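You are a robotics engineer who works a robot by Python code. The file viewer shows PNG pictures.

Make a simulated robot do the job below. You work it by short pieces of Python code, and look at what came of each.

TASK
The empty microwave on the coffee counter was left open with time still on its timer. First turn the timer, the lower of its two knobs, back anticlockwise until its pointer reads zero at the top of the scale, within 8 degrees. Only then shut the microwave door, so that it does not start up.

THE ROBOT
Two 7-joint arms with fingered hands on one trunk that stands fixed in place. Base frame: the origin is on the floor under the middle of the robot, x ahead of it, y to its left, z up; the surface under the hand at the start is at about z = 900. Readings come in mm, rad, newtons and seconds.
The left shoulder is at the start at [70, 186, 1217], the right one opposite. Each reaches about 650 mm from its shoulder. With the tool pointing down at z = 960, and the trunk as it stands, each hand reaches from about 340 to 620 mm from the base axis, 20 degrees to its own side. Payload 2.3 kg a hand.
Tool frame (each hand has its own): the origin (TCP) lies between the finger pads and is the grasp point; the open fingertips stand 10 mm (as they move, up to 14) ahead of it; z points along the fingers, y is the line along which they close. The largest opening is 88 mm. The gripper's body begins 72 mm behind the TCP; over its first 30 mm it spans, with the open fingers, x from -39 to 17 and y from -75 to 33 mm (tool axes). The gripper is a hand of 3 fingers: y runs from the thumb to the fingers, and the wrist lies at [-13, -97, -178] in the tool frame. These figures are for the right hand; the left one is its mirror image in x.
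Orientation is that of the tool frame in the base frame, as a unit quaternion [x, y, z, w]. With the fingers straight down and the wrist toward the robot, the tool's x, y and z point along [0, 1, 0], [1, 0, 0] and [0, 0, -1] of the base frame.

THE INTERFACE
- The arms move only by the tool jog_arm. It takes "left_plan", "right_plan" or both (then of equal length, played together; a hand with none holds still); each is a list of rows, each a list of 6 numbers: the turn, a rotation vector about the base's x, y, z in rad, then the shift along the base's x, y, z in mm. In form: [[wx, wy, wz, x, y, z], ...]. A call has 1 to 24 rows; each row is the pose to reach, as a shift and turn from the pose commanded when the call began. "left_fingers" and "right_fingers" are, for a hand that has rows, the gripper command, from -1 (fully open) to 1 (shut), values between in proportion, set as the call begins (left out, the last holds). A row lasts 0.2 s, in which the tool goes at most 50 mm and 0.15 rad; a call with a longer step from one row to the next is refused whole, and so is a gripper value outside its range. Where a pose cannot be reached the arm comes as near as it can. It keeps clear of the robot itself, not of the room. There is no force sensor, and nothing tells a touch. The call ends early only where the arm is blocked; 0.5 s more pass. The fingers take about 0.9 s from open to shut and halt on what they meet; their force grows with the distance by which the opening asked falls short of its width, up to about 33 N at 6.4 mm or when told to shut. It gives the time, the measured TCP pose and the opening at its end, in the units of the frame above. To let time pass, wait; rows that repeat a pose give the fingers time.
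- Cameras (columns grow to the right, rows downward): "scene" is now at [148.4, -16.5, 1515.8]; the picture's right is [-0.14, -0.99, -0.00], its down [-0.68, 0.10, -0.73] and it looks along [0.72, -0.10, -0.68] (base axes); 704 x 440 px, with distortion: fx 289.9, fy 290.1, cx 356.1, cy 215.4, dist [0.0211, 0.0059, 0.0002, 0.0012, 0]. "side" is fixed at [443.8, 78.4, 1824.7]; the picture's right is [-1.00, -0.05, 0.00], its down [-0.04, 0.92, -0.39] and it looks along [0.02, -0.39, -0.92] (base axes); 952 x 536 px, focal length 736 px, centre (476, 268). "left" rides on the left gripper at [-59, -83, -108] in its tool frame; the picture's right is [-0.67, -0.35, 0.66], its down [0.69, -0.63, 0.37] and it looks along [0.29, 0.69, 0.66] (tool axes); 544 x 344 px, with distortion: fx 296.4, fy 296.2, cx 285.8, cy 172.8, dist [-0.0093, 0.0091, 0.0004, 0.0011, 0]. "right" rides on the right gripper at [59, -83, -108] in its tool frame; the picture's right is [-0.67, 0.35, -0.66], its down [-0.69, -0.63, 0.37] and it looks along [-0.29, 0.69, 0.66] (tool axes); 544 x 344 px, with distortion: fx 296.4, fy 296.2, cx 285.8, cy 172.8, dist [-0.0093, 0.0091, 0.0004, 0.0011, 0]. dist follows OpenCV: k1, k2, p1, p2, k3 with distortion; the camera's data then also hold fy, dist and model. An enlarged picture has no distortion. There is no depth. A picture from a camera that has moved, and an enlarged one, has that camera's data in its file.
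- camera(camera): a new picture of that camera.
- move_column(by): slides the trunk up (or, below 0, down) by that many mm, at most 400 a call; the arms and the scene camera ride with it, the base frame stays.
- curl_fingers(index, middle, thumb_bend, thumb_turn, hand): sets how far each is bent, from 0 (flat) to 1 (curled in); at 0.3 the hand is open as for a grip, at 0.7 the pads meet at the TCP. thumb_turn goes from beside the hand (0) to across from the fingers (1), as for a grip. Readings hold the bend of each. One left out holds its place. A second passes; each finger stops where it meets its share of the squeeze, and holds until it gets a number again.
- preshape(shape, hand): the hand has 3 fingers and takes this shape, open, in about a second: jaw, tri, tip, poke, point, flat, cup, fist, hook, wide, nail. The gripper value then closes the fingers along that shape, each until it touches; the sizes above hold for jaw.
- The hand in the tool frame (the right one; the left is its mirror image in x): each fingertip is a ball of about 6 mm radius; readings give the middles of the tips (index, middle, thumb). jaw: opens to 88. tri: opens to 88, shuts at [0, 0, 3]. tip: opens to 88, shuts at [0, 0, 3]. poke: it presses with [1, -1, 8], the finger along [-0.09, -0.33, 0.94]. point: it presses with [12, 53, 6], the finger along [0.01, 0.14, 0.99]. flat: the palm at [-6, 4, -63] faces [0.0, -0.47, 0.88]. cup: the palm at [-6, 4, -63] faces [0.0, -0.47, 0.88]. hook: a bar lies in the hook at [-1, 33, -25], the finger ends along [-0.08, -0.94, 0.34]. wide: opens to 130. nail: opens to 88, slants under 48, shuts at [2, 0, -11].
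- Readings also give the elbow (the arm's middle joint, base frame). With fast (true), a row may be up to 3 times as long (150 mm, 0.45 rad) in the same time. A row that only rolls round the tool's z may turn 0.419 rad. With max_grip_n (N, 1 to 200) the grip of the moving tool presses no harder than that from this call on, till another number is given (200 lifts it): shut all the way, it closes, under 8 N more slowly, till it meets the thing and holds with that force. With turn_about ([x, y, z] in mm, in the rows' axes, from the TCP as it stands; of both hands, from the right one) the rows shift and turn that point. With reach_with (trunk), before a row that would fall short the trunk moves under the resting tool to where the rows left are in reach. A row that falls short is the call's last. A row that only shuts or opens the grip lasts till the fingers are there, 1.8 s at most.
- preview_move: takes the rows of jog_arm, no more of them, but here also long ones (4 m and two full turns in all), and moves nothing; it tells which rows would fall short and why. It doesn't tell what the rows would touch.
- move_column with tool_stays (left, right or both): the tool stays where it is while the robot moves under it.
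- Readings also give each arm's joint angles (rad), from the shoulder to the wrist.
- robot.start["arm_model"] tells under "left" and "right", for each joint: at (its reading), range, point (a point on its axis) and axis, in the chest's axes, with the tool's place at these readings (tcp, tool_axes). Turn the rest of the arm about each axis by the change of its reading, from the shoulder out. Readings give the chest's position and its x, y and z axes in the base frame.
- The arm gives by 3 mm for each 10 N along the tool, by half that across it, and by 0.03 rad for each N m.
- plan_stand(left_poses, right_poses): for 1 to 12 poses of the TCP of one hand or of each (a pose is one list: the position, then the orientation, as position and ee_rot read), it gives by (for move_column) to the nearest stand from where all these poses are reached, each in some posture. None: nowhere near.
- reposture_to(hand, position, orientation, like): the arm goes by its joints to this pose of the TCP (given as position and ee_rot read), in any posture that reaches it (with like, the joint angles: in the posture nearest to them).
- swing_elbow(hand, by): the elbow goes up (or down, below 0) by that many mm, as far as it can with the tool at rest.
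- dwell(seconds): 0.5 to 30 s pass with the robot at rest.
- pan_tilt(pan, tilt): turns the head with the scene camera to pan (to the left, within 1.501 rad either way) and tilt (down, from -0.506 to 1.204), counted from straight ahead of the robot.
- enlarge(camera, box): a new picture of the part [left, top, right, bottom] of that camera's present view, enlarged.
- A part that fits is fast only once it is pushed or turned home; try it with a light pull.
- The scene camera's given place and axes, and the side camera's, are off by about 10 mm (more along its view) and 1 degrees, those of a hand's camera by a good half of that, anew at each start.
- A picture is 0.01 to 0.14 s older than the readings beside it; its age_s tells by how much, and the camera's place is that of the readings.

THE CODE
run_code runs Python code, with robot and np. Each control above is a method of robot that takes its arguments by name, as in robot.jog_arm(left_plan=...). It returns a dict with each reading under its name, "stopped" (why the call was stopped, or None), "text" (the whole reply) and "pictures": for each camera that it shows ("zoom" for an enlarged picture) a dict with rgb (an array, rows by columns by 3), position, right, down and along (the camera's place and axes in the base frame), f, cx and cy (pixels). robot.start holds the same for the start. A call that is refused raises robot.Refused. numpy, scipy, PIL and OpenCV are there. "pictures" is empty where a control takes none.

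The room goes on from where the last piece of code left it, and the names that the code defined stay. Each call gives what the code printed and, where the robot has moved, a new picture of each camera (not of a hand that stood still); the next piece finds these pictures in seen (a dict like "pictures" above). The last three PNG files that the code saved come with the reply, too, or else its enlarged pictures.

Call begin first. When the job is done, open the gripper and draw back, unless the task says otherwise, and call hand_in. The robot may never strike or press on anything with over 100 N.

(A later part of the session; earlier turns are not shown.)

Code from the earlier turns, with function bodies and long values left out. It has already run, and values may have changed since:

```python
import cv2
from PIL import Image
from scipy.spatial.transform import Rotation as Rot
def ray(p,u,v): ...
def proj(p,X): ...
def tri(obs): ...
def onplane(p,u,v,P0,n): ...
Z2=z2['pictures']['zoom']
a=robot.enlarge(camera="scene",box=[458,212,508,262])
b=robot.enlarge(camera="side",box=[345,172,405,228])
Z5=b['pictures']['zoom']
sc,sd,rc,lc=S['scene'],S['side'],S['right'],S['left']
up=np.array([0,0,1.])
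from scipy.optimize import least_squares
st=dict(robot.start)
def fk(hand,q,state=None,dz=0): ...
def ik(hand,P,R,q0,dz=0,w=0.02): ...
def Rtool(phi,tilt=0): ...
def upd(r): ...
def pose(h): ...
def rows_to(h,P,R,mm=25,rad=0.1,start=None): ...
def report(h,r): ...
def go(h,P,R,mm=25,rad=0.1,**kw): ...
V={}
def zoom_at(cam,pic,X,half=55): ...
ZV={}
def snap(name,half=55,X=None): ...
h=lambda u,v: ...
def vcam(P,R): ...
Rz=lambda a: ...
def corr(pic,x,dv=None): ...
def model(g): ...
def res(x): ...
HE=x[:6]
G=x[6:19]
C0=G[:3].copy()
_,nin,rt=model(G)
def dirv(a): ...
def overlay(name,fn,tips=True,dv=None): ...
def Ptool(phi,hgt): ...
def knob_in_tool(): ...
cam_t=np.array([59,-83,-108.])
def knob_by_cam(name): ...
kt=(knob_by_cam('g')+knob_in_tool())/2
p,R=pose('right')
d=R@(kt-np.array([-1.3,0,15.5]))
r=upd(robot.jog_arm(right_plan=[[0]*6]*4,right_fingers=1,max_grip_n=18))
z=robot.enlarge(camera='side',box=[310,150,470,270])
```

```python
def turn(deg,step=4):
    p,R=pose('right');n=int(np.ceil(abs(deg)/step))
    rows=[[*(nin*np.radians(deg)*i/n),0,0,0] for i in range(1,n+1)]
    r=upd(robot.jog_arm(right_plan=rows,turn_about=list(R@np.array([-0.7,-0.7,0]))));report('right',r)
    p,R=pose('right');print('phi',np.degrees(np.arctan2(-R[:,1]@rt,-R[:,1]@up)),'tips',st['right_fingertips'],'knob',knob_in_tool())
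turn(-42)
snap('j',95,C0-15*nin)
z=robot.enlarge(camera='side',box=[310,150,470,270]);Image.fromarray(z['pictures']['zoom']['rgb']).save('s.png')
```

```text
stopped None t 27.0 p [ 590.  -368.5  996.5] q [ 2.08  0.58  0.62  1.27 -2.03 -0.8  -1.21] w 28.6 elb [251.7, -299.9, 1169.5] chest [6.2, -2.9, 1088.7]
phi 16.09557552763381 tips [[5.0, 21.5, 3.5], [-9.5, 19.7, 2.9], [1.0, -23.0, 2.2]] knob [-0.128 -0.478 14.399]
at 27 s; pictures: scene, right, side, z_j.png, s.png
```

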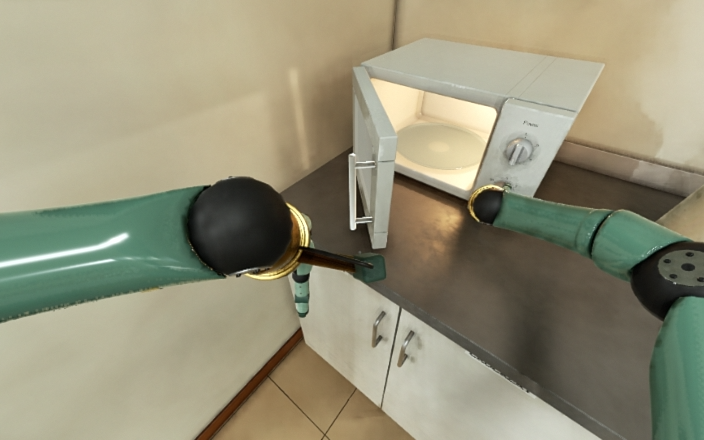

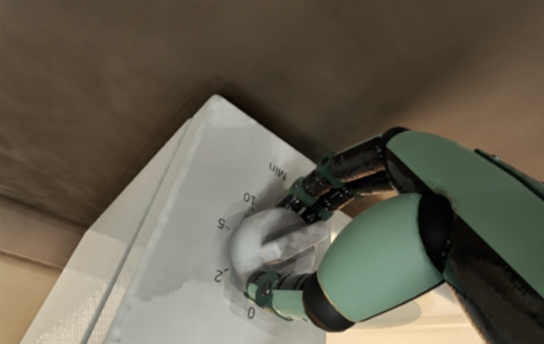

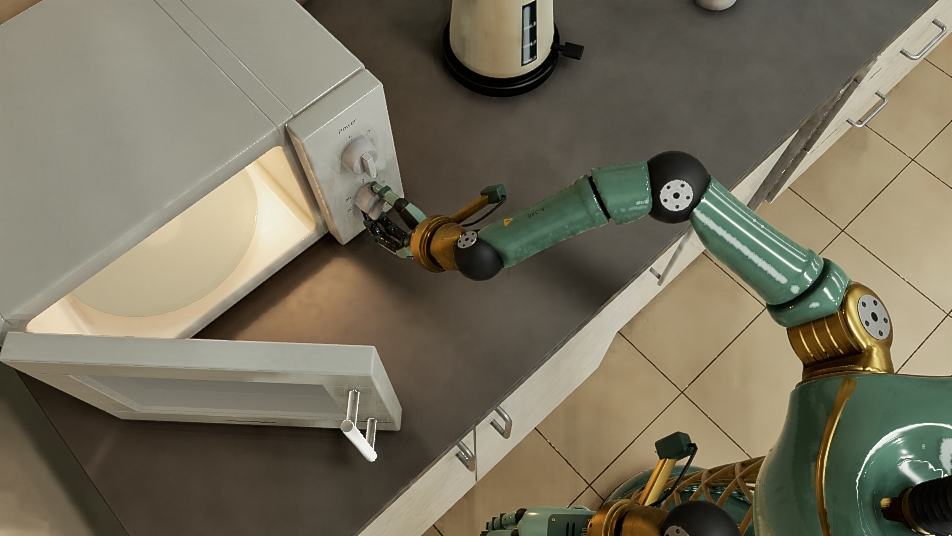

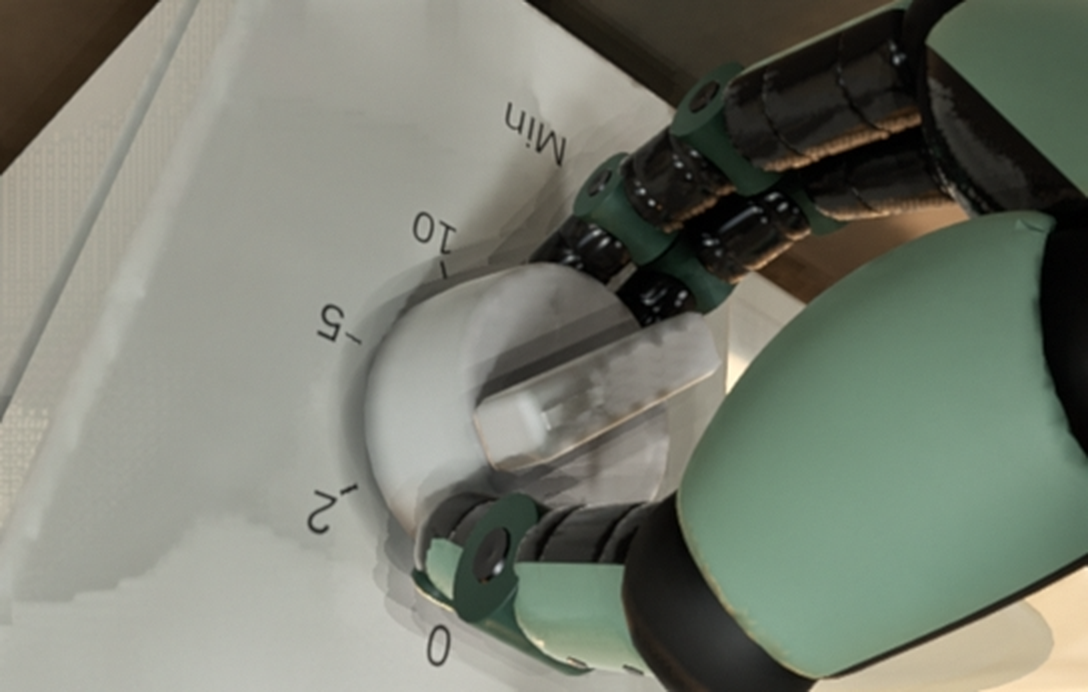

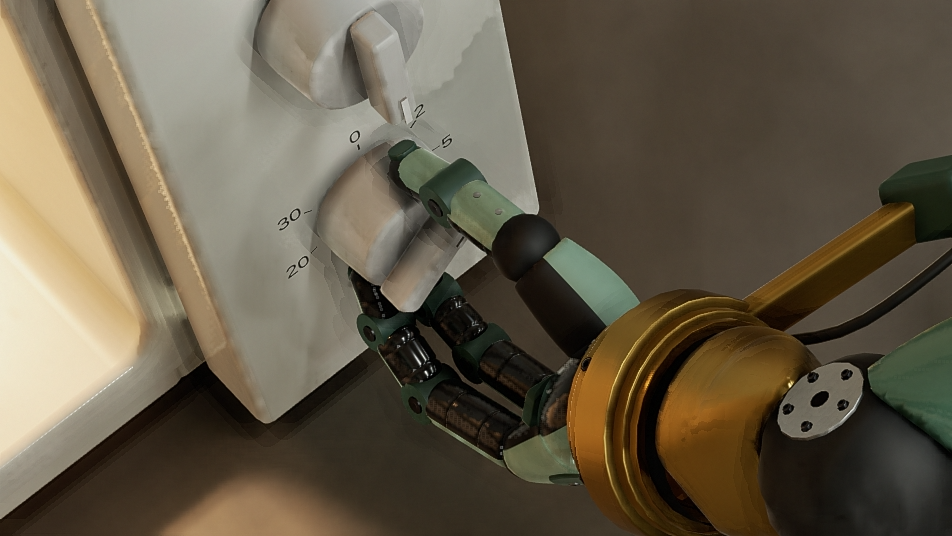

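```python
turn(-44)
snap('k',95,C0-15*nin)
def bar_overlay(name,ang,fn):
    c=corr(ZV[name]['z'],HE);im=cv2.resize(c['rgb'],None,fx=2,fy=2,interpolation=cv2.INTER_CUBIC).copy()
    P2=lambda X:tuple(np.round(proj(c,X)*2+.5).astype(int))
    for i in range(7): cv2.circle(im,P2(C0+G[4]*dirv(50*i)),2,(255,0,0),-1)
    cs=[C0-33*nin+a*18.3*dirv(ang)+b*4.5*dirv(ang+90) for a,b in((1,1),(1,-1),(-1,-1),(-1,1))]
    for i in range(4): cv2.line(im,P2(cs[i]),P2(cs[(i+1)%4]),(0,200,0),1)
    Image.fromarray(im).save(fn)
bar_overlay('k',6,'o_k.png')
```

```text
stopped None t 29.8 p [ 589.2 -368.9  996.5] q [ 1.83  0.22  0.56  0.69 -1.71 -1.18 -2.03] w 28.9 elb [289.1, -224.7, 1123.3] chest [4.3, -1.8, 1087.2]
phi -28.27199393048696 tips [[5.3, 19.9, 3.3], [-9.5, 19.7, 2.9], [-0.1, -23.7, 2.3]] knob [-0.498 -0.918 14.683]
at 30 s; pictures: scene, right, side, z_k.png, o_k.png
```

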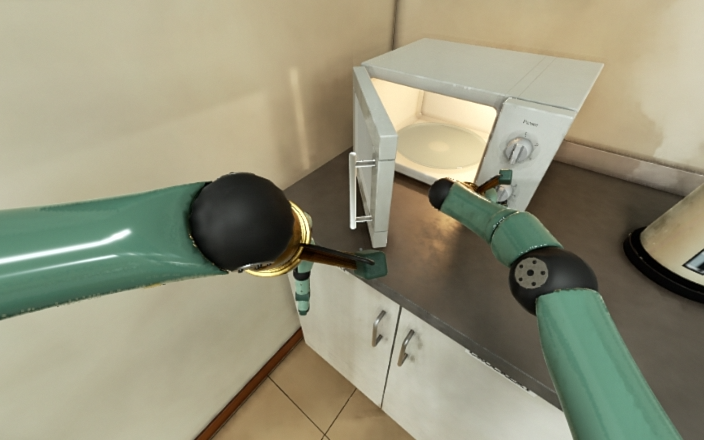

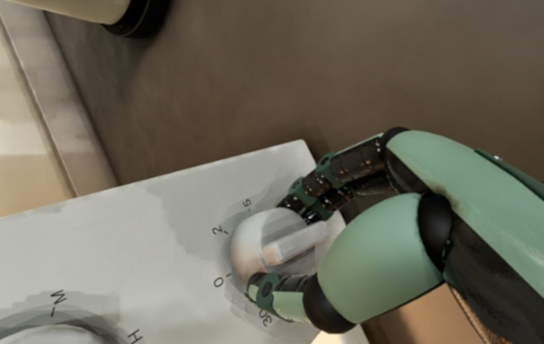

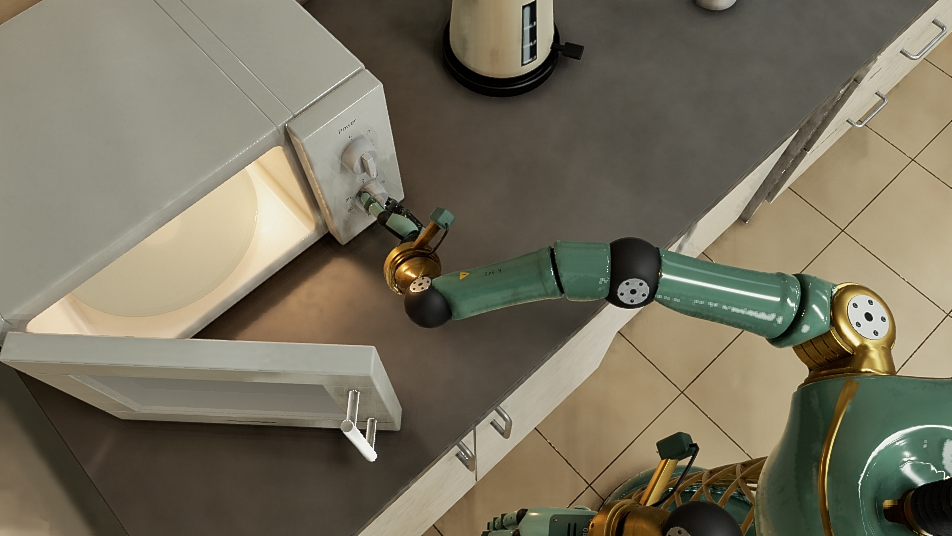

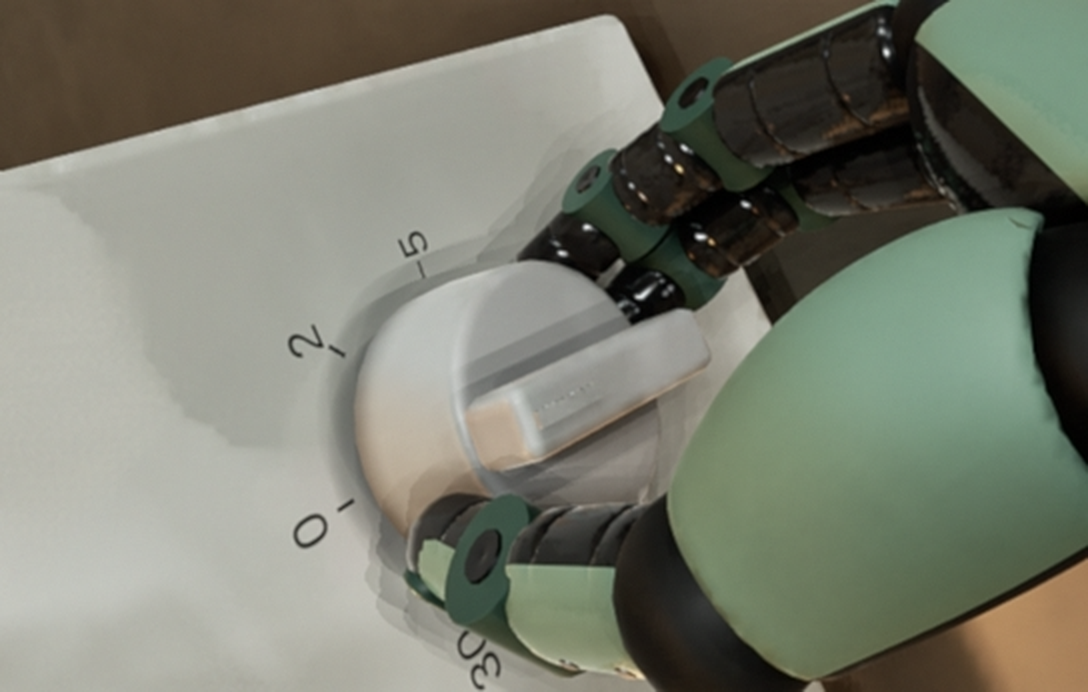

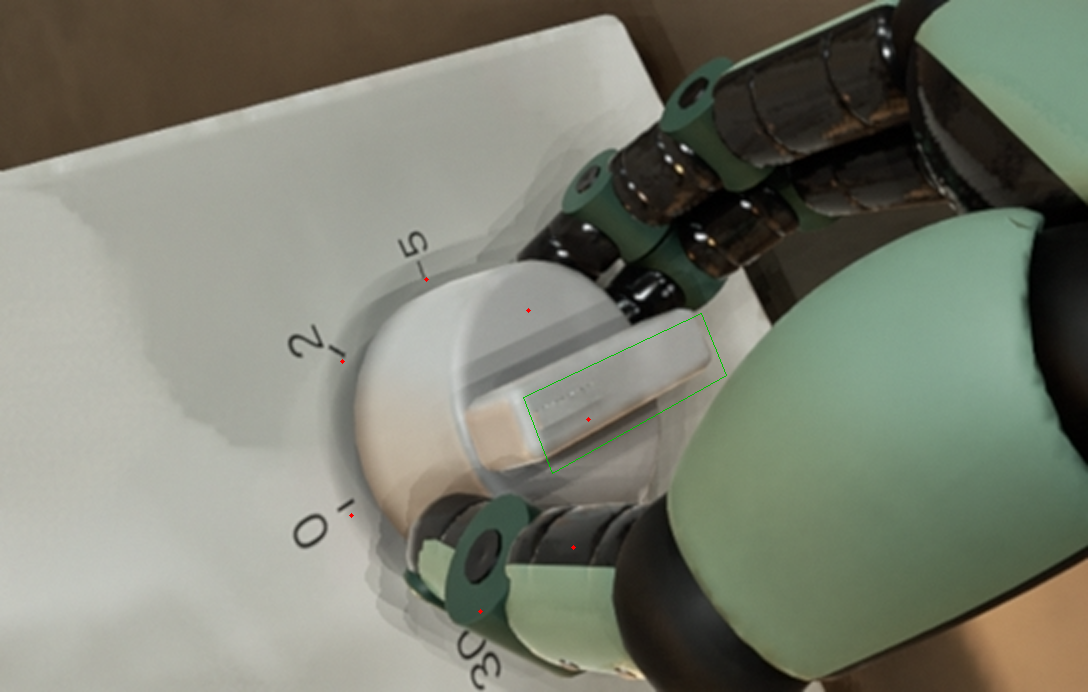

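```python
turn(-6.3,2)
snap('l',95,C0-15*nin);bar_overlay('l',0,'o_l.png')
```

```text
stopped None t 30.8 p [ 589.3 -368.7  996.7] q [ 1.77  0.17  0.55  0.57 -1.7  -1.23 -2.15] w 28.9 elb [296.4, -212.2, 1111.7] chest [4.8, -2.2, 1087.2]
phi -34.42873250923675 tips [[5.3, 19.9, 3.3], [-9.5, 19.7, 2.9], [1.4, -23.1, 1.8]] knob [-0.333 -0.71  14.753]
at 31 s; pictures: scene, right, side, z_l.png, o_l.png
```

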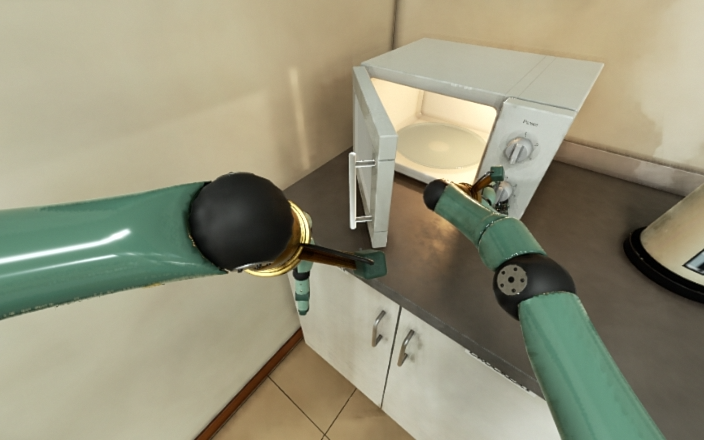

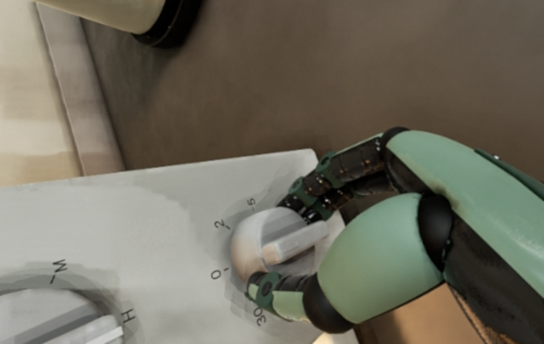

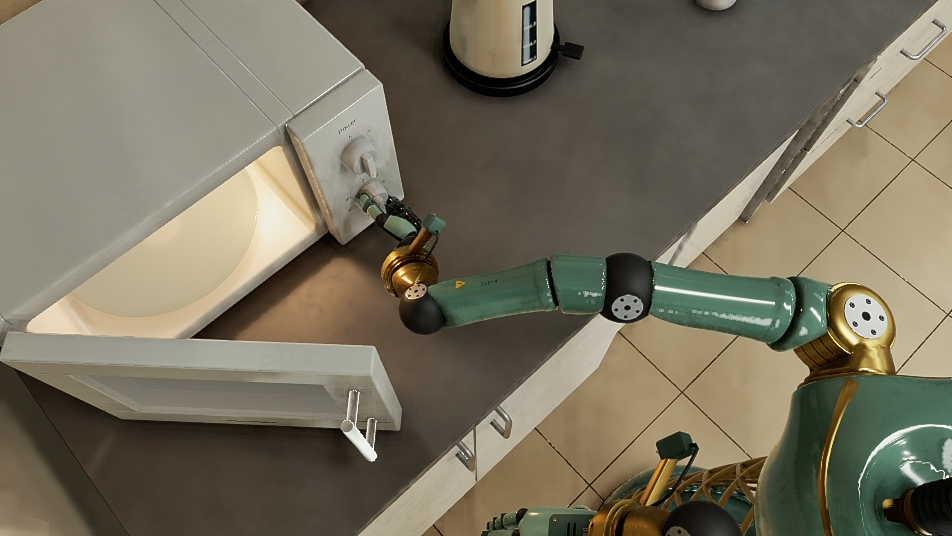

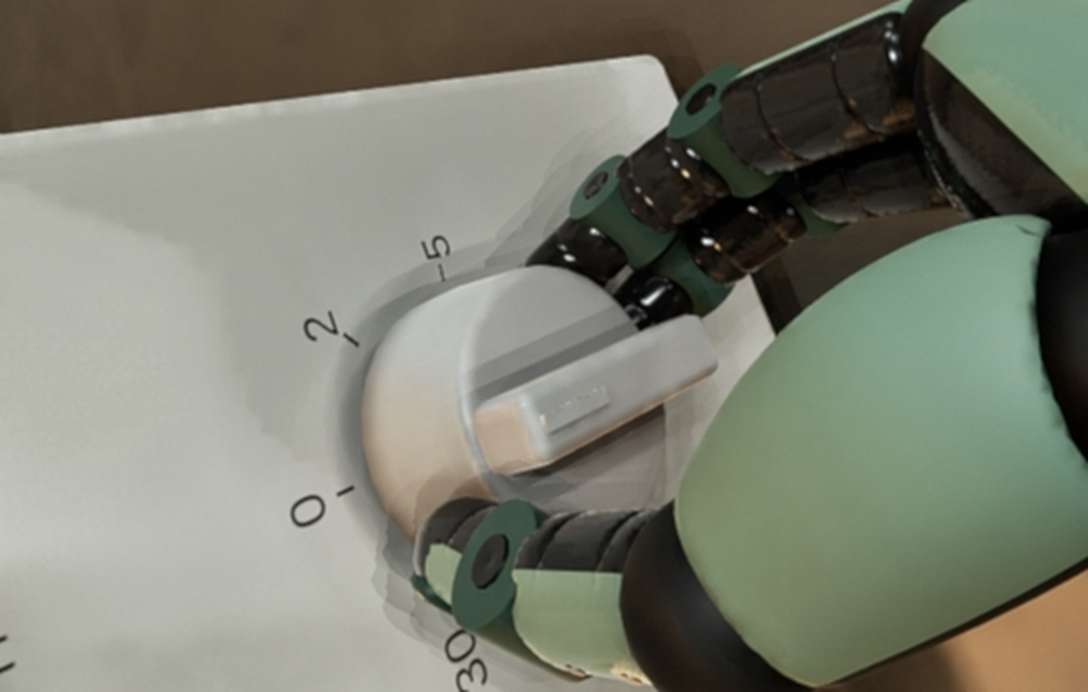

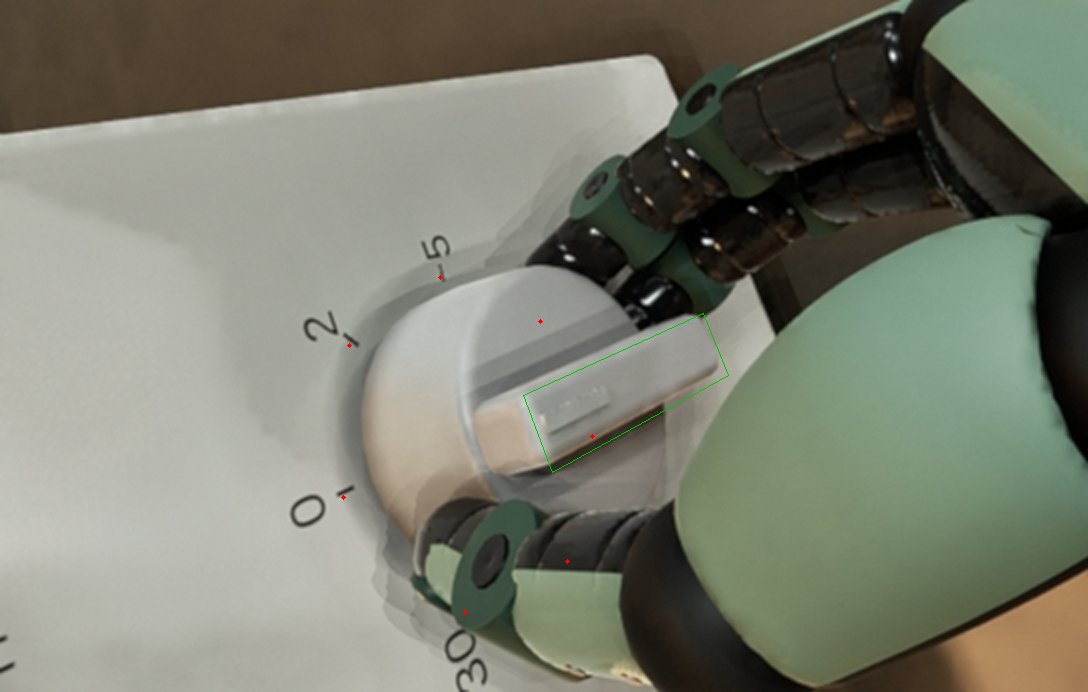

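```python
r=upd(robot.jog_arm(right_plan=[[0]*6]*4,right_fingers=-0.45));report('right',r)
r=upd(robot.jog_arm(right_plan=[[0,0,0,*(-nin*8*i)] for i in range(1,6)]));report('right',r)
go('right',C0-95*nin+[0,0,10],Rtool(20),mm=15,rad=0.09)
snap('m',70,C0-15*nin);bar_overlay('m',0,'o_m.png')
z=robot.enlarge(camera='side',box=[320,110,420,235]);Image.fromarray(z['pictures']['zoom']['rgb']).save('s.png')
```

```text
stopped None t 32.8 p [ 591.3 -368.   995.6] q [ 1.78  0.17  0.55  0.57 -1.7  -1.22 -2.15] w 63.7 elb [296.1, -211.9, 1113.3] chest [6.7, -1.2, 1086.6]
stopped None t 34.8 p [ 560.5 -339.   996.1] q [ 1.97  0.21  0.5   1.04 -1.74 -1.3  -1.86] w 63.7 elb [284.4, -221.0, 1157.0] chest [6.5, -1.1, 1086.6]
stopped None t 37.5 p [ 530.4 -312.8 1007.5] q [ 2.27  0.64  0.64  1.76 -2.18 -1.06 -0.86] w 63.7 elb [231.3, -311.0, 1198.1] chest [4.8, -1.3, 1086.9]
  err [-2.571 -1.256  0.541] [ 0.259 -0.056 -0.401]
at 37 s; pictures: scene, right, side, z_m.png, o_m.png, s.png
```

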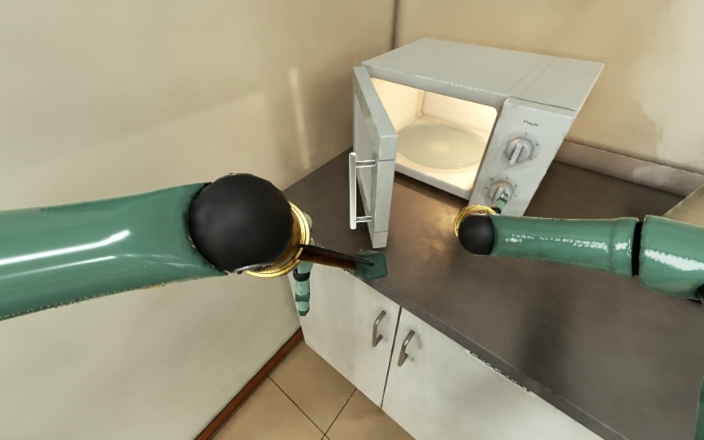

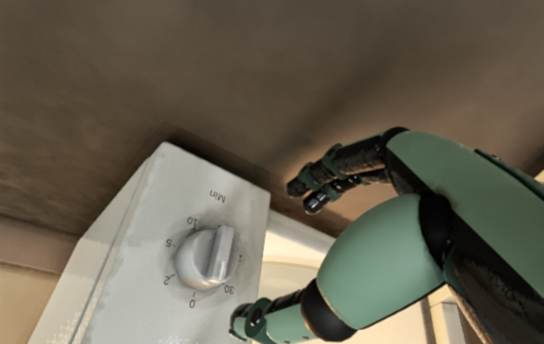

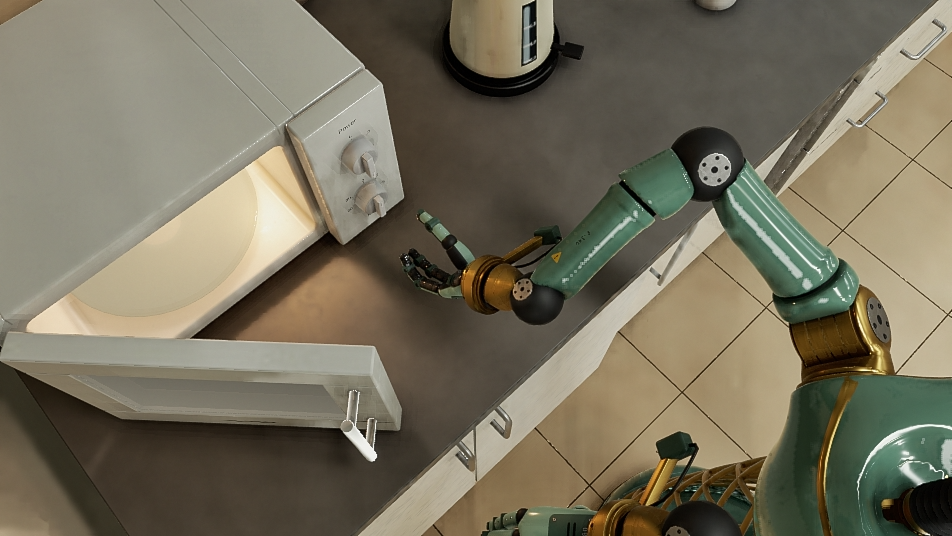

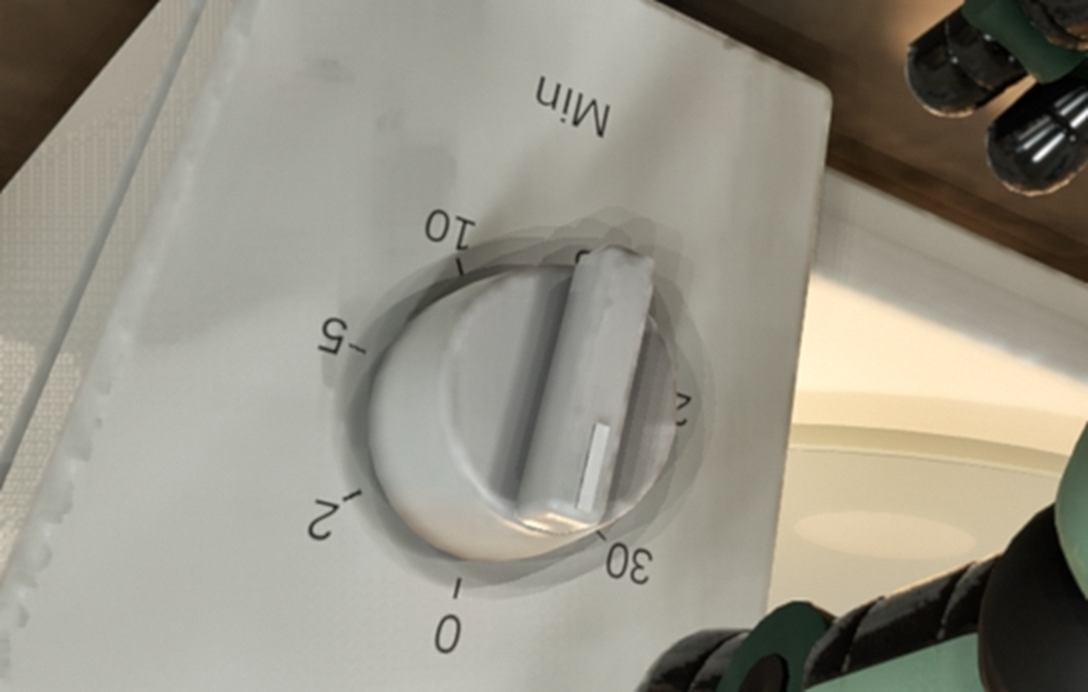

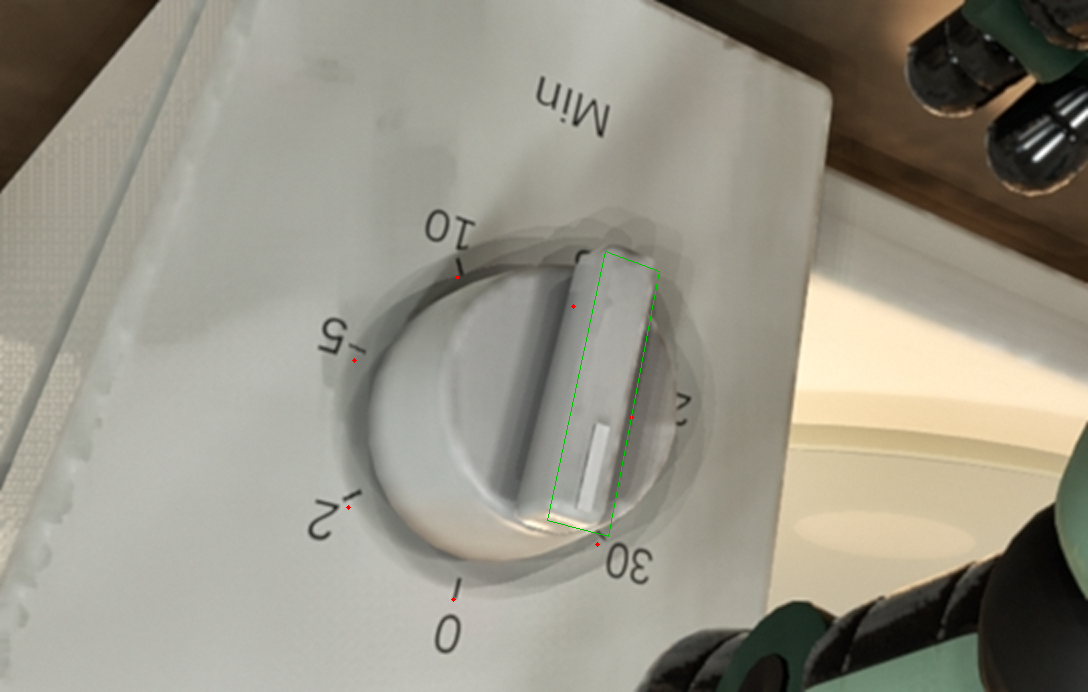

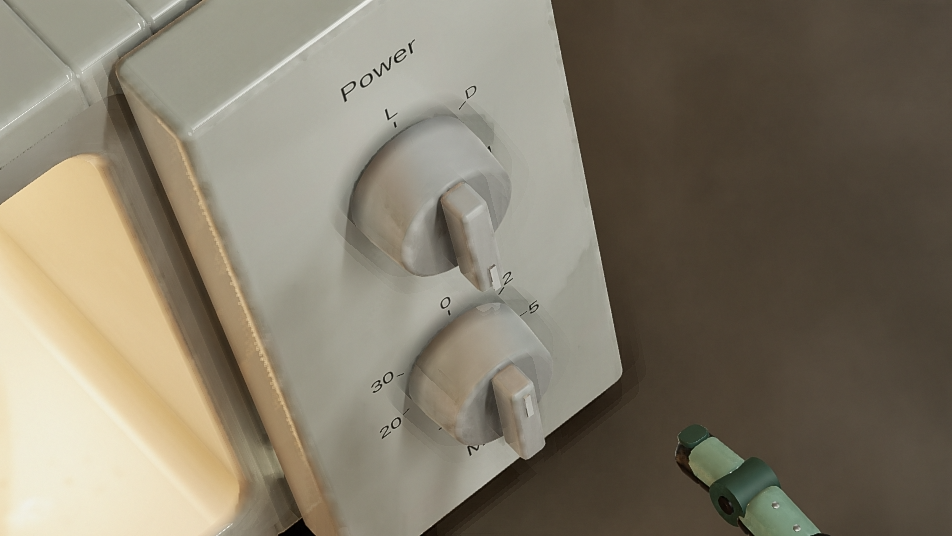

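```python
c=corr(ZV['m']['z'],HE)
def ang_of(c,a,b,hg=33.8):
    A=onplane(c,*h(*a),C0-hg*nin,nin);B=onplane(c,*h(*b),C0-hg*nin,nin);d=B-A
    return np.degrees(np.arctan2(d@rt,d@up))
print('pointer',ang_of(c,(602.5,424),(588,511)),'bar edge',ang_of(c,(575,265),(519,510),22))
go('right',C0-150*nin+[0,0,10]+40*rt,Rtool(20),mm=20)
r=upd(robot.move_column(by=130));report('right',r)
LV0=robot.camera(camera='left')['pictures']['left'];SC0=robot.camera(camera='scene')['pictures']['scene']
snap('n',100,C0)
pl,Rl=pose('left')
rows=rows_to('left',[300,260,1180],Rz(35)@Rl,25,0.1)
print(robot.preview_move(left_plan=rows)['text'])
for uv in [(20,370),(130,535)]: print('left wall',uv,onplane(sd,*uv,[0,0,900],up))
```

```text
pointer -2.2145553778403992 bar edge 0.11602742184795435
stopped None t 39.4 p [ 466.8 -300.1 1005.6] q [ 2.4   0.74  0.61  2.14 -2.26 -1.25 -0.7 ] w 63.7 elb [205.3, -333.7, 1207.3] chest [4.5, -1.1, 1086.9]
  err [ 1.02   0.936 -1.359] [-0.211  0.095 -0.137]
stopped None t 41.6 p [ 468.  -302.8 1134.9] q [ 2.41  0.74  0.6   2.14 -2.25 -1.24 -0.7 ] w 63.7 elb [200.5, -329.3, 1334.2] chest [4.9, -2.3, 1215.4]
every row is in reach
left fingertips at the last pose, as now bent (base frame): [[342.0, 286.0, 1178.0], [335.0, 298.0, 1177.0], [258.0, 233.0, 1179.0]]
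left wall (20, 370) [1043.508 -146.824  900.   ]
left wall (130, 535) [855.085  44.802 900.   ]
at 42 s; pictures: scene, right, left, side, z_n.png
```

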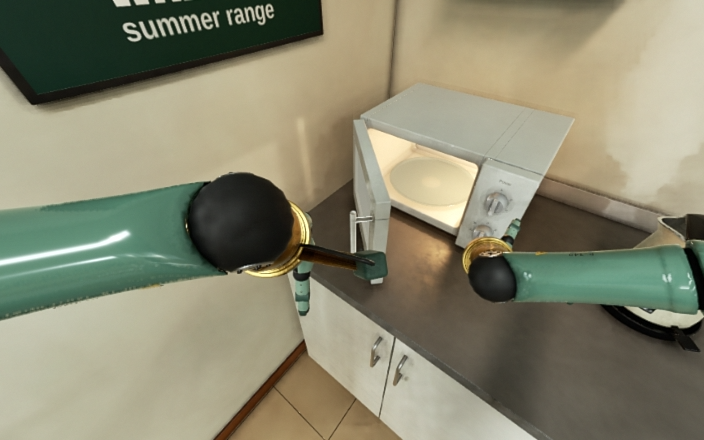

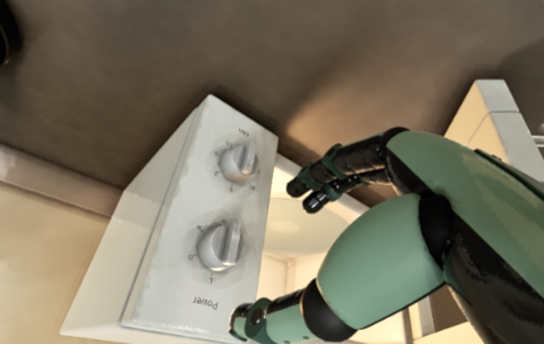

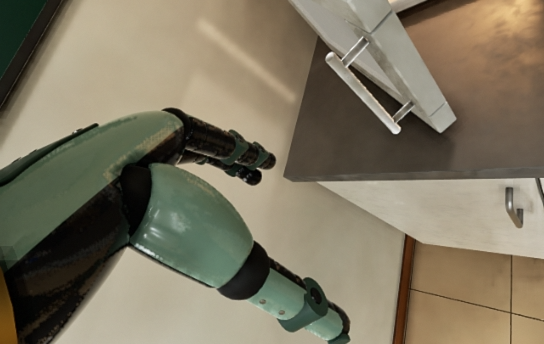

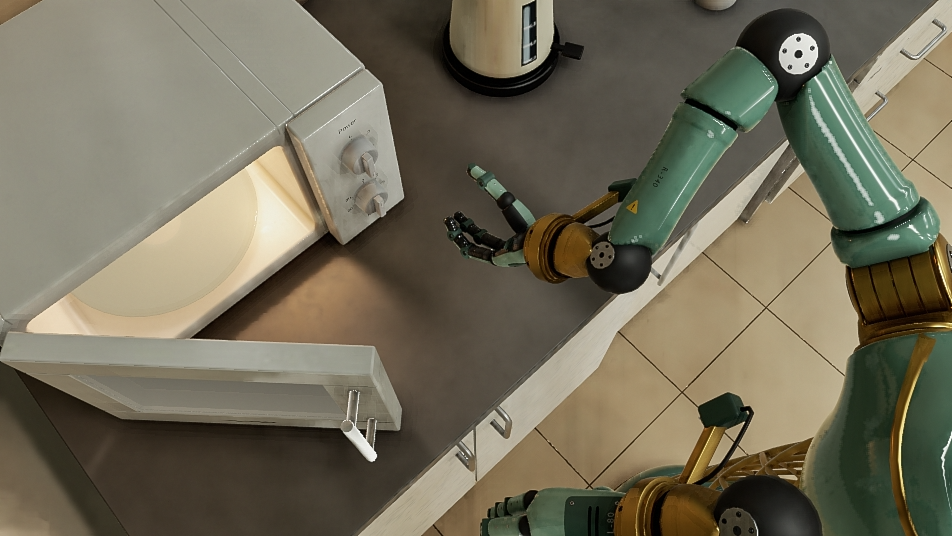

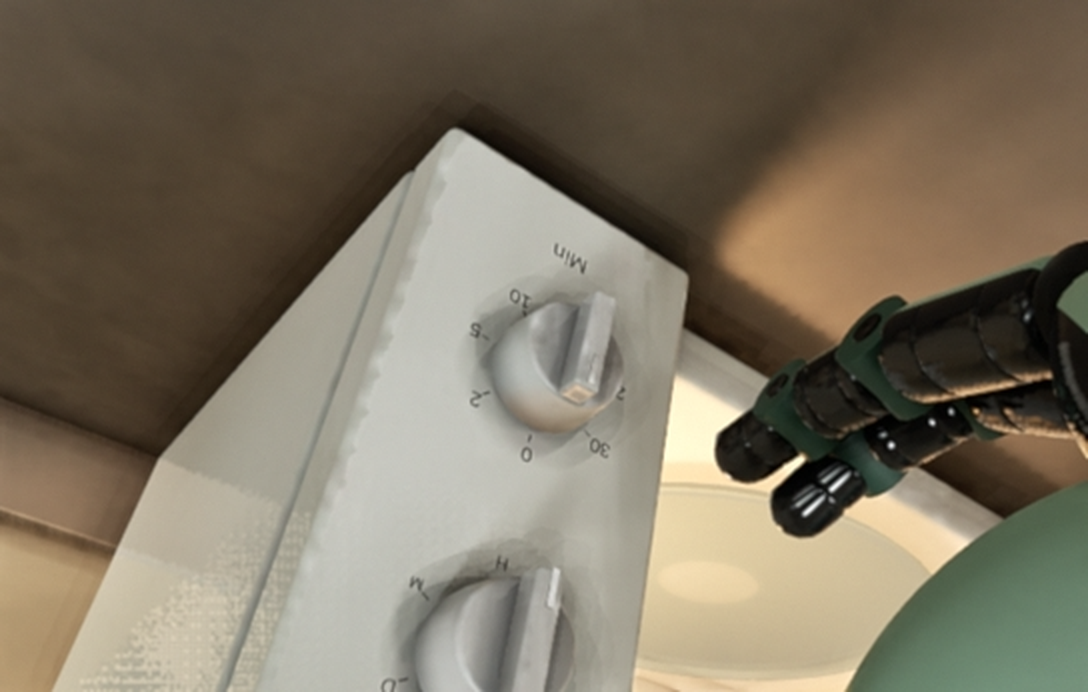

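```python
go('left',np.array([300,260,1180.]),Rz(35)@Rl)
zb_=C0[2]-G[11]
cn=corr(ZV['n']['full'],HE);ca=corr(V['a']['right'],HE);c0=corr(rc,HE)
for nm,c,uv in [('in',cn,(476,80)),('out',cn,(505,80)),('in',ca,(514,33)),('in',c0,(121,87)),('out',c0,(103,71)),('BR',cn,(210,94)),('BL',cn,(278,137))]:
    print(nm,onplane(c,*uv,[0,0,zb_],up))
print('TR',onplane(cn,132,324,C0,nin),onplane(ca,93,325,C0,nin),'TL',onplane(c0,384,73,C0,nin))
a=robot.enlarge(camera='side',box=[290,320,450,480])['pictures']['zoom']
b=robot.enlarge(camera='scene',box=[310,110,430,295])['pictures']['zoom']
c_=robot.enlarge(camera='side',box=[0,290,140,430])['pictures']['zoom']
D1,D2,D3=a,b,c_
```

```text
stopped None t 44.7 p [ 298.5  261.6 1180. ] q [ 2.84  1.24  1.06  2.42  1.68  1.84 -1.54] w 87.5 elb [109.7, 397.3, 1299.1] chest [4.6, 0.0, 1216.6]
  err [-1.5  1.6  0. ] [-0.069  0.042 -0.026]
Traceback (most recent call last):
  File "code22", line 4, in <module>
    cn=corr(ZV['n']['full'],HE);ca=corr(V['a']['right'],HE);c0=corr(rc,HE)
                                        ~~~~~~^^^^^^^^^
KeyError: 'right'
at 45 s; pictures: scene, left, side
```

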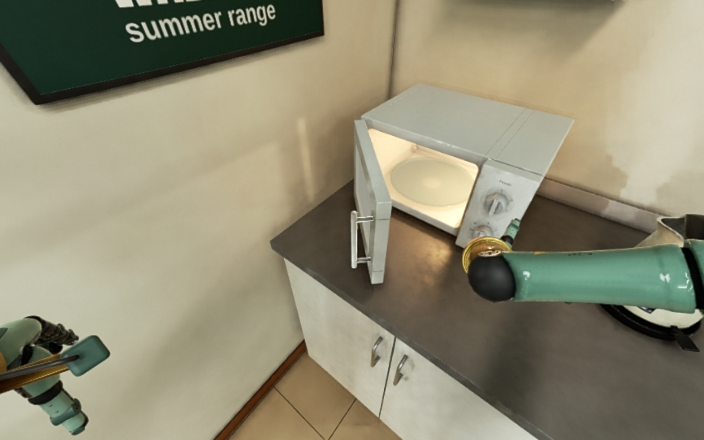

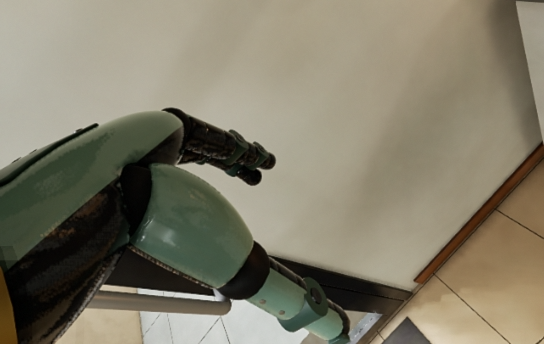

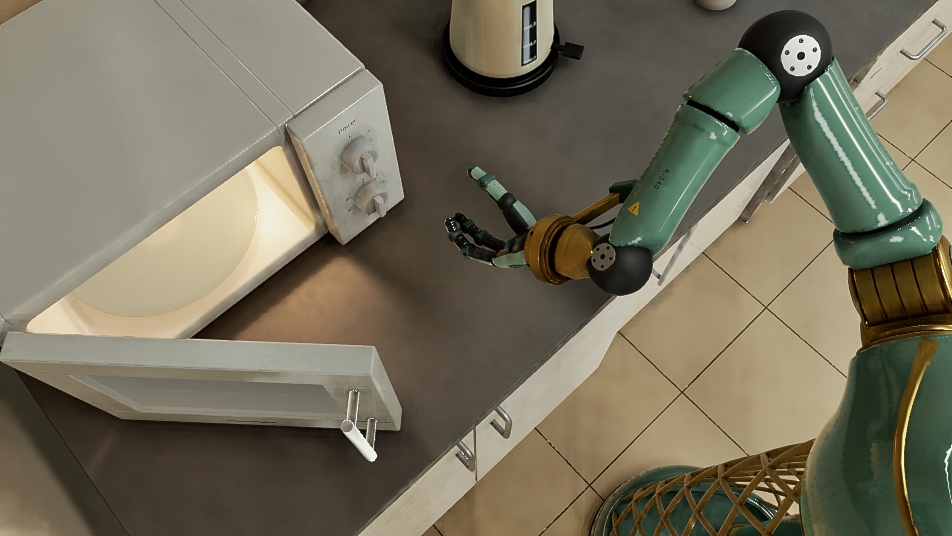

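```python
cn=corr(ZV['n']['full'],HE);ca=corr(ZV['a']['full'],HE);c0=corr(rc,HE)
for nm,c,uv in [('in',cn,(476,80)),('out',cn,(505,80)),('in',ca,(514,33)),('in',c0,(121,87)),('out',c0,(103,71)),('BR',cn,(210,94)),('BL',cn,(278,137))]:
    print(nm,onplane(c,*uv,[0,0,zb_],up))
print('TR',onplane(cn,132,324,C0,nin),onplane(ca,93,325,C0,nin),'TL',onplane(c0,384,73,C0,nin))
D1=robot.enlarge(camera='side',box=[290,320,450,480])['pictures']['zoom']
D2=robot.enlarge(camera='scene',box=[310,110,430,295])['pictures']['zoom']
D3=robot.enlarge(camera='side',box=[0,290,140,430])['pictures']['zoom']
```

```text
in [ 541.07  -124.893  916.539]
out [541.009 -97.    916.539]
in [ 540.307 -126.314  916.539]
in [ 545.669 -123.875  916.539]
out [545.185 -95.778 916.539]
BR [ 562.564 -417.712  916.539]
BL [ 638.531 -341.668  916.539]
TR [ 562.59  -416.385 1167.272] [ 563.076 -415.898 1168.284] TL [ 638.497 -340.256 1167.094]
at 45 s; pictures: 080_zoom.png, 081_zoom.png, 082_zoom.png
```

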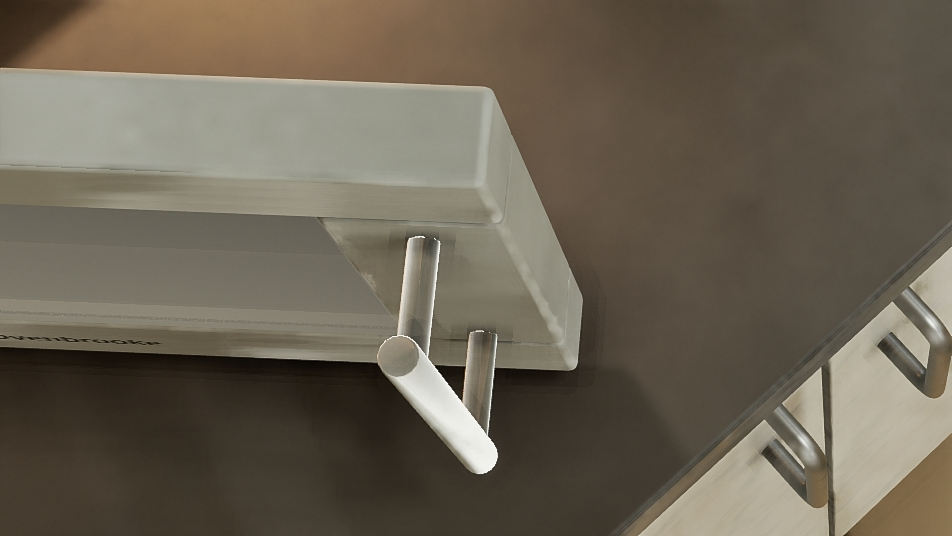

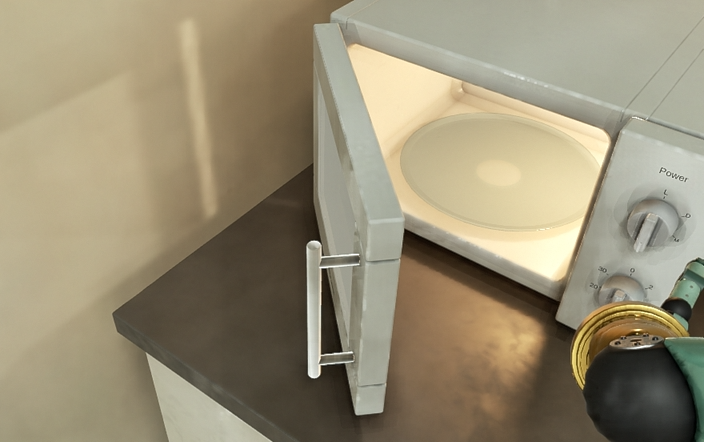

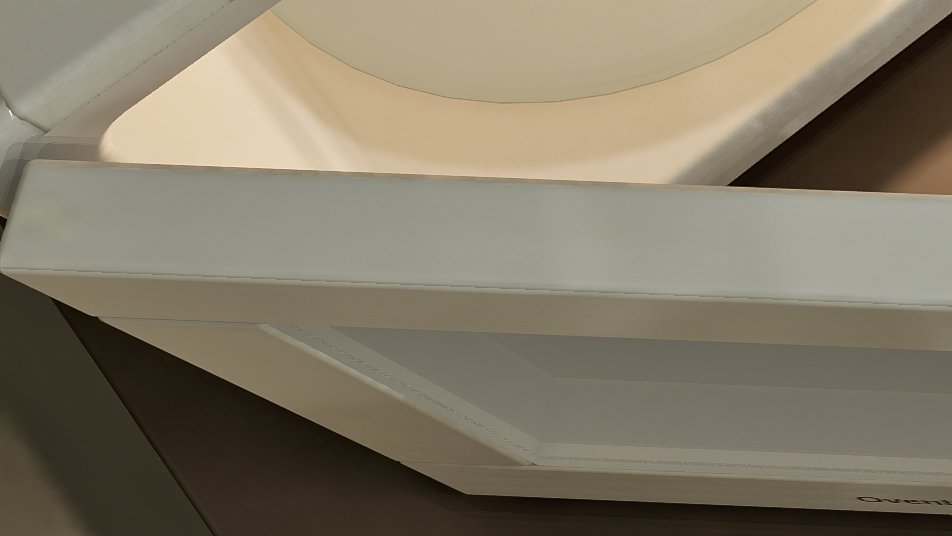

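```python
Pm,_,_=model(G)
zt_=1167.5
BR=C0+53*rt;BR[2]=zb_;BL=Pm['BL'];TL=BL.copy();TL[2]=zt_;TR=BR.copy();TR[2]=zt_
Dout=np.array([542,-96.7,zb_]);Din=np.array([542,-125,zb_])
def calib(obs):
    def f(x): return np.r_[np.concatenate([(proj(corr(p,x),X)-np.array(uv))*300/p['f']/w for p,uv,X,w in obs]),x[:3]/12,x[3:]/0.02]
    s=least_squares(f,np.zeros(6));print(s.x,s.cost);return s.x
XS=calib([(Z5,(368,104),Pm['t0'],.2),(Z5,(485,56),Pm['t2'],.2),(Z5,(533,107),Pm['t5'],.2),(Z5,(272,325),Pm['t20'],.2),(Z5,(259,243),Pm['t30'],.2),
 (Z2,(398,517),BL,.5),(Z2,(615,346),BR,.5),(Z2,(256,150),TL,.5),(sd,(382,85),TR,.7),(D1,(577,370),Dout,.6),(D1,(583,294),Din,.6)])
XC=calib([(D2,(632,278),Pm['t0'],.5),(D2,(382,412),Din,1),(D2,(355,414),Dout,1),(D2,(556,318),BL,1),(D2,(624,130),TL,1.5),(sc,(497,263),BR,2),(sc,(541,180),TR,2)])
d1,d2,d3=corr(D1,XS),corr(D2,XC),corr(D3,XS)
print('top out free',onplane(d1,480,186,[0,0,zt_],up),tri([(d1,480,186),(d2,367,221)]))
print('top in free',onplane(d1,492,88,[0,0,zt_],up),tri([(d1,492,88),(d2,403,219)]))
print('top out hinge',onplane(d3,0,268,[0,0,zt_],up),tri([(d3,0,268),(d2,314,24)]))
print('top in hinge',onplane(d3,30,160,[0,0,zt_],up),tri([(d3,30,160),(d2,338,24)]))
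print('bot out hinge',onplane(d3,468,494,[0,0,zb_],up))
print('handle top',tri([(d1,398,355),(d2,314,245)]),'bot',tri([(d1,479,456),(d2,314,373)]))
print('post',tri([(d1,423,240),(d2,359,260)]),tri([(d1,483,333),(d2,353,358)]))
```

```text
[ 2.886 -4.401 11.74  -0.001  0.001  0.006] 1.9043028801097026
[-1.185  0.891 14.518 -0.    -0.012 -0.016] 7.2786426969931615
top out free [ 543.908  -98.19  1167.5  ] (array([ 543.772,  -97.161, 1168.095]), [0.8, 0.8])
top in free [ 543.313 -125.669 1167.5  ] (array([ 543.231, -124.509, 1167.91 ]), [1.0, 1.0])
top out hinge [ 882.807  -98.602 1167.5  ] (array([ 884.707,  -97.512, 1164.196]), [1.9, 1.9])
top in hinge [ 883.537 -125.511 1167.5  ] (array([ 887.005, -124.934, 1161.85 ]), [2.2, 2.2])
bot out hinge [882.303 -96.303 916.539]
handle top (array([ 568.797,  -59.822, 1124.682]), [0.4, 0.4]) bot (array([568.665, -59.17 , 954.979]), [0.3, 0.3])
post (array([ 569.148,  -97.628, 1103.361]), [0.3, 0.3]) (array([568.634, -97.276, 972.983]), [0.1, 0.1])
at 45 s; pictures: none, as the robot has not moved
```

```python
H=np.array([883,-97,0.])
def dv_(a):a=np.radians(a);return np.array([np.cos(a),np.sin(a),0])
def tip_at(th,off=6.5,rad=317,z=1150): return H+rad*dv_(225-th)+off*dv_(135-th)+[0,0,z]
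def Rp(yaw,phi,pitch=0):
    return Rz(yaw)@Rot.from_euler('y',pitch,degrees=True).as_matrix()@Rz(44.916)@Rtool(phi)
r=upd(robot.preshape(shape='point',hand='right'));report('right',r);print(st['right_fingertips'],st['right_bend'])
TIP=np.array(st['right_fingertips'][0])
for yaw,phi,pitch in ((-40,40,0),(-40,35,0),(-35,30,0)):
    q=np.array(st['right_joint angles']);R=Rp(yaw,phi,pitch);print(yaw,phi,pitch,'finger',R@[.01,.14,.99])
    for th,off in ((45,35),(45,6.5),(30,6.5),(15,6.5),(0,6.5),(0,-10)):
        P=tip_at(th,off)-R@TIP;q,e=ik('right',P,R,q);pts=fk('right',q)[2]
        print('  ',th,q.round(2),round(e,2),pts[3].round(),pts[5].round())
```

```text
stopped None t 46.3 p [ 467.5 -298.5 1137.1] q [ 2.4   0.74  0.6   2.13 -2.25 -1.24 -0.7 ] w 0.1 elb [203.8, -331.4, 1332.7] chest [4.7, -0.1, 1216.6]
[[11.7, 56.6, -2.8], [-8.6, -6.2, -43.3], [14.3, 27.8, -22.0]] [0.26, 0.96, 1.0, 0.62]
-40 40 0 finger [ 0.811 -0.573 -0.114]
   45 [ 2.19  0.07  1.    1.44 -2.03 -1.19 -0.56] 0.0 [ 265. -180. 1339.] [ 380.  -11. 1283.]
   45 [ 2.21  0.18  0.97  1.54 -2.06 -1.16 -0.56] 0.0 [ 261. -205. 1343.] [ 380.  -39. 1283.]
   30 [ 2.26  0.45  0.88  1.66 -2.16 -1.03 -0.63] 0.0 [ 245. -266. 1341.] [ 390. -121. 1283.]
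   15 [ 2.22  0.6   0.81  1.48 -2.15 -0.81 -0.86] 0.0 [ 237. -299. 1325.] [ 420. -199. 1283.]
   0 [ 2.02  0.58  0.91  0.96 -1.84 -0.59 -1.38] 0.0 [ 258. -293. 1291.] [ 469. -265. 1283.]
   0 [ 1.94  0.53  0.98  0.76 -1.71 -0.57 -1.6 ] 0.0 [ 268. -283. 1279.] [ 480. -277. 1283.]
-40 35 0 finger [ 0.805 -0.581 -0.12 ]
   45 [ 2.17  0.03  1.01  1.34 -1.95 -1.21 -0.71] 0.0 [ 266. -169. 1336.] [ 388.   -2. 1290.]
   45 [ 2.2   0.13  0.98  1.45 -1.98 -1.18 -0.69] 0.0 [ 263. -194. 1341.] [ 388.  -30. 1290.]
   30 [ 2.24  0.4   0.89  1.58 -2.07 -1.06 -0.76] 0.0 [ 250. -256. 1341.] [ 397. -112. 1290.]
   15 [ 2.2   0.56  0.84  1.42 -2.06 -0.86 -0.99] 0.0 [ 243. -290. 1325.] [ 427. -189. 1290.]
   0 [ 1.99  0.53  0.96  0.87 -1.79 -0.67 -1.53] 0.0 [ 265. -282. 1289.] [ 476. -256. 1290.]
   0 [ 1.9   0.47  1.04  0.64 -1.67 -0.65 -1.75] 0.0 [ 276. -268. 1275.] [ 488. -268. 1290.]
-35 30 0 finger [ 0.846 -0.518 -0.126]
   45 [ 2.18  0.04  1.01  1.34 -1.91 -1.17 -0.86] 0.0 [ 266. -174. 1338.] [ 391.   -7. 1295.]
   45 [ 2.21  0.15  0.99  1.44 -1.95 -1.14 -0.85] 0.0 [ 262. -198. 1342.] [ 391.  -36. 1295.]
   30 [ 2.25  0.42  0.9   1.57 -2.03 -1.02 -0.93] 0.0 [ 248. -260. 1341.] [ 400. -118. 1295.]
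   15 [ 2.2   0.57  0.86  1.39 -1.99 -0.83 -1.19] 0.0 [ 243. -292. 1324.] [ 430. -195. 1295.]
   0 [ 1.96  0.52  1.02  0.8  -1.7  -0.68 -1.79] 0.0 [ 267. -280. 1285.] [ 479. -262. 1295.]
   0 [ 1.87  0.44  1.12  0.53 -1.57 -0.68 -2.04] 0.0 [ 280. -262. 1270.] [ 491. -273. 1295.]
at 46 s; pictures: scene, right, side
```

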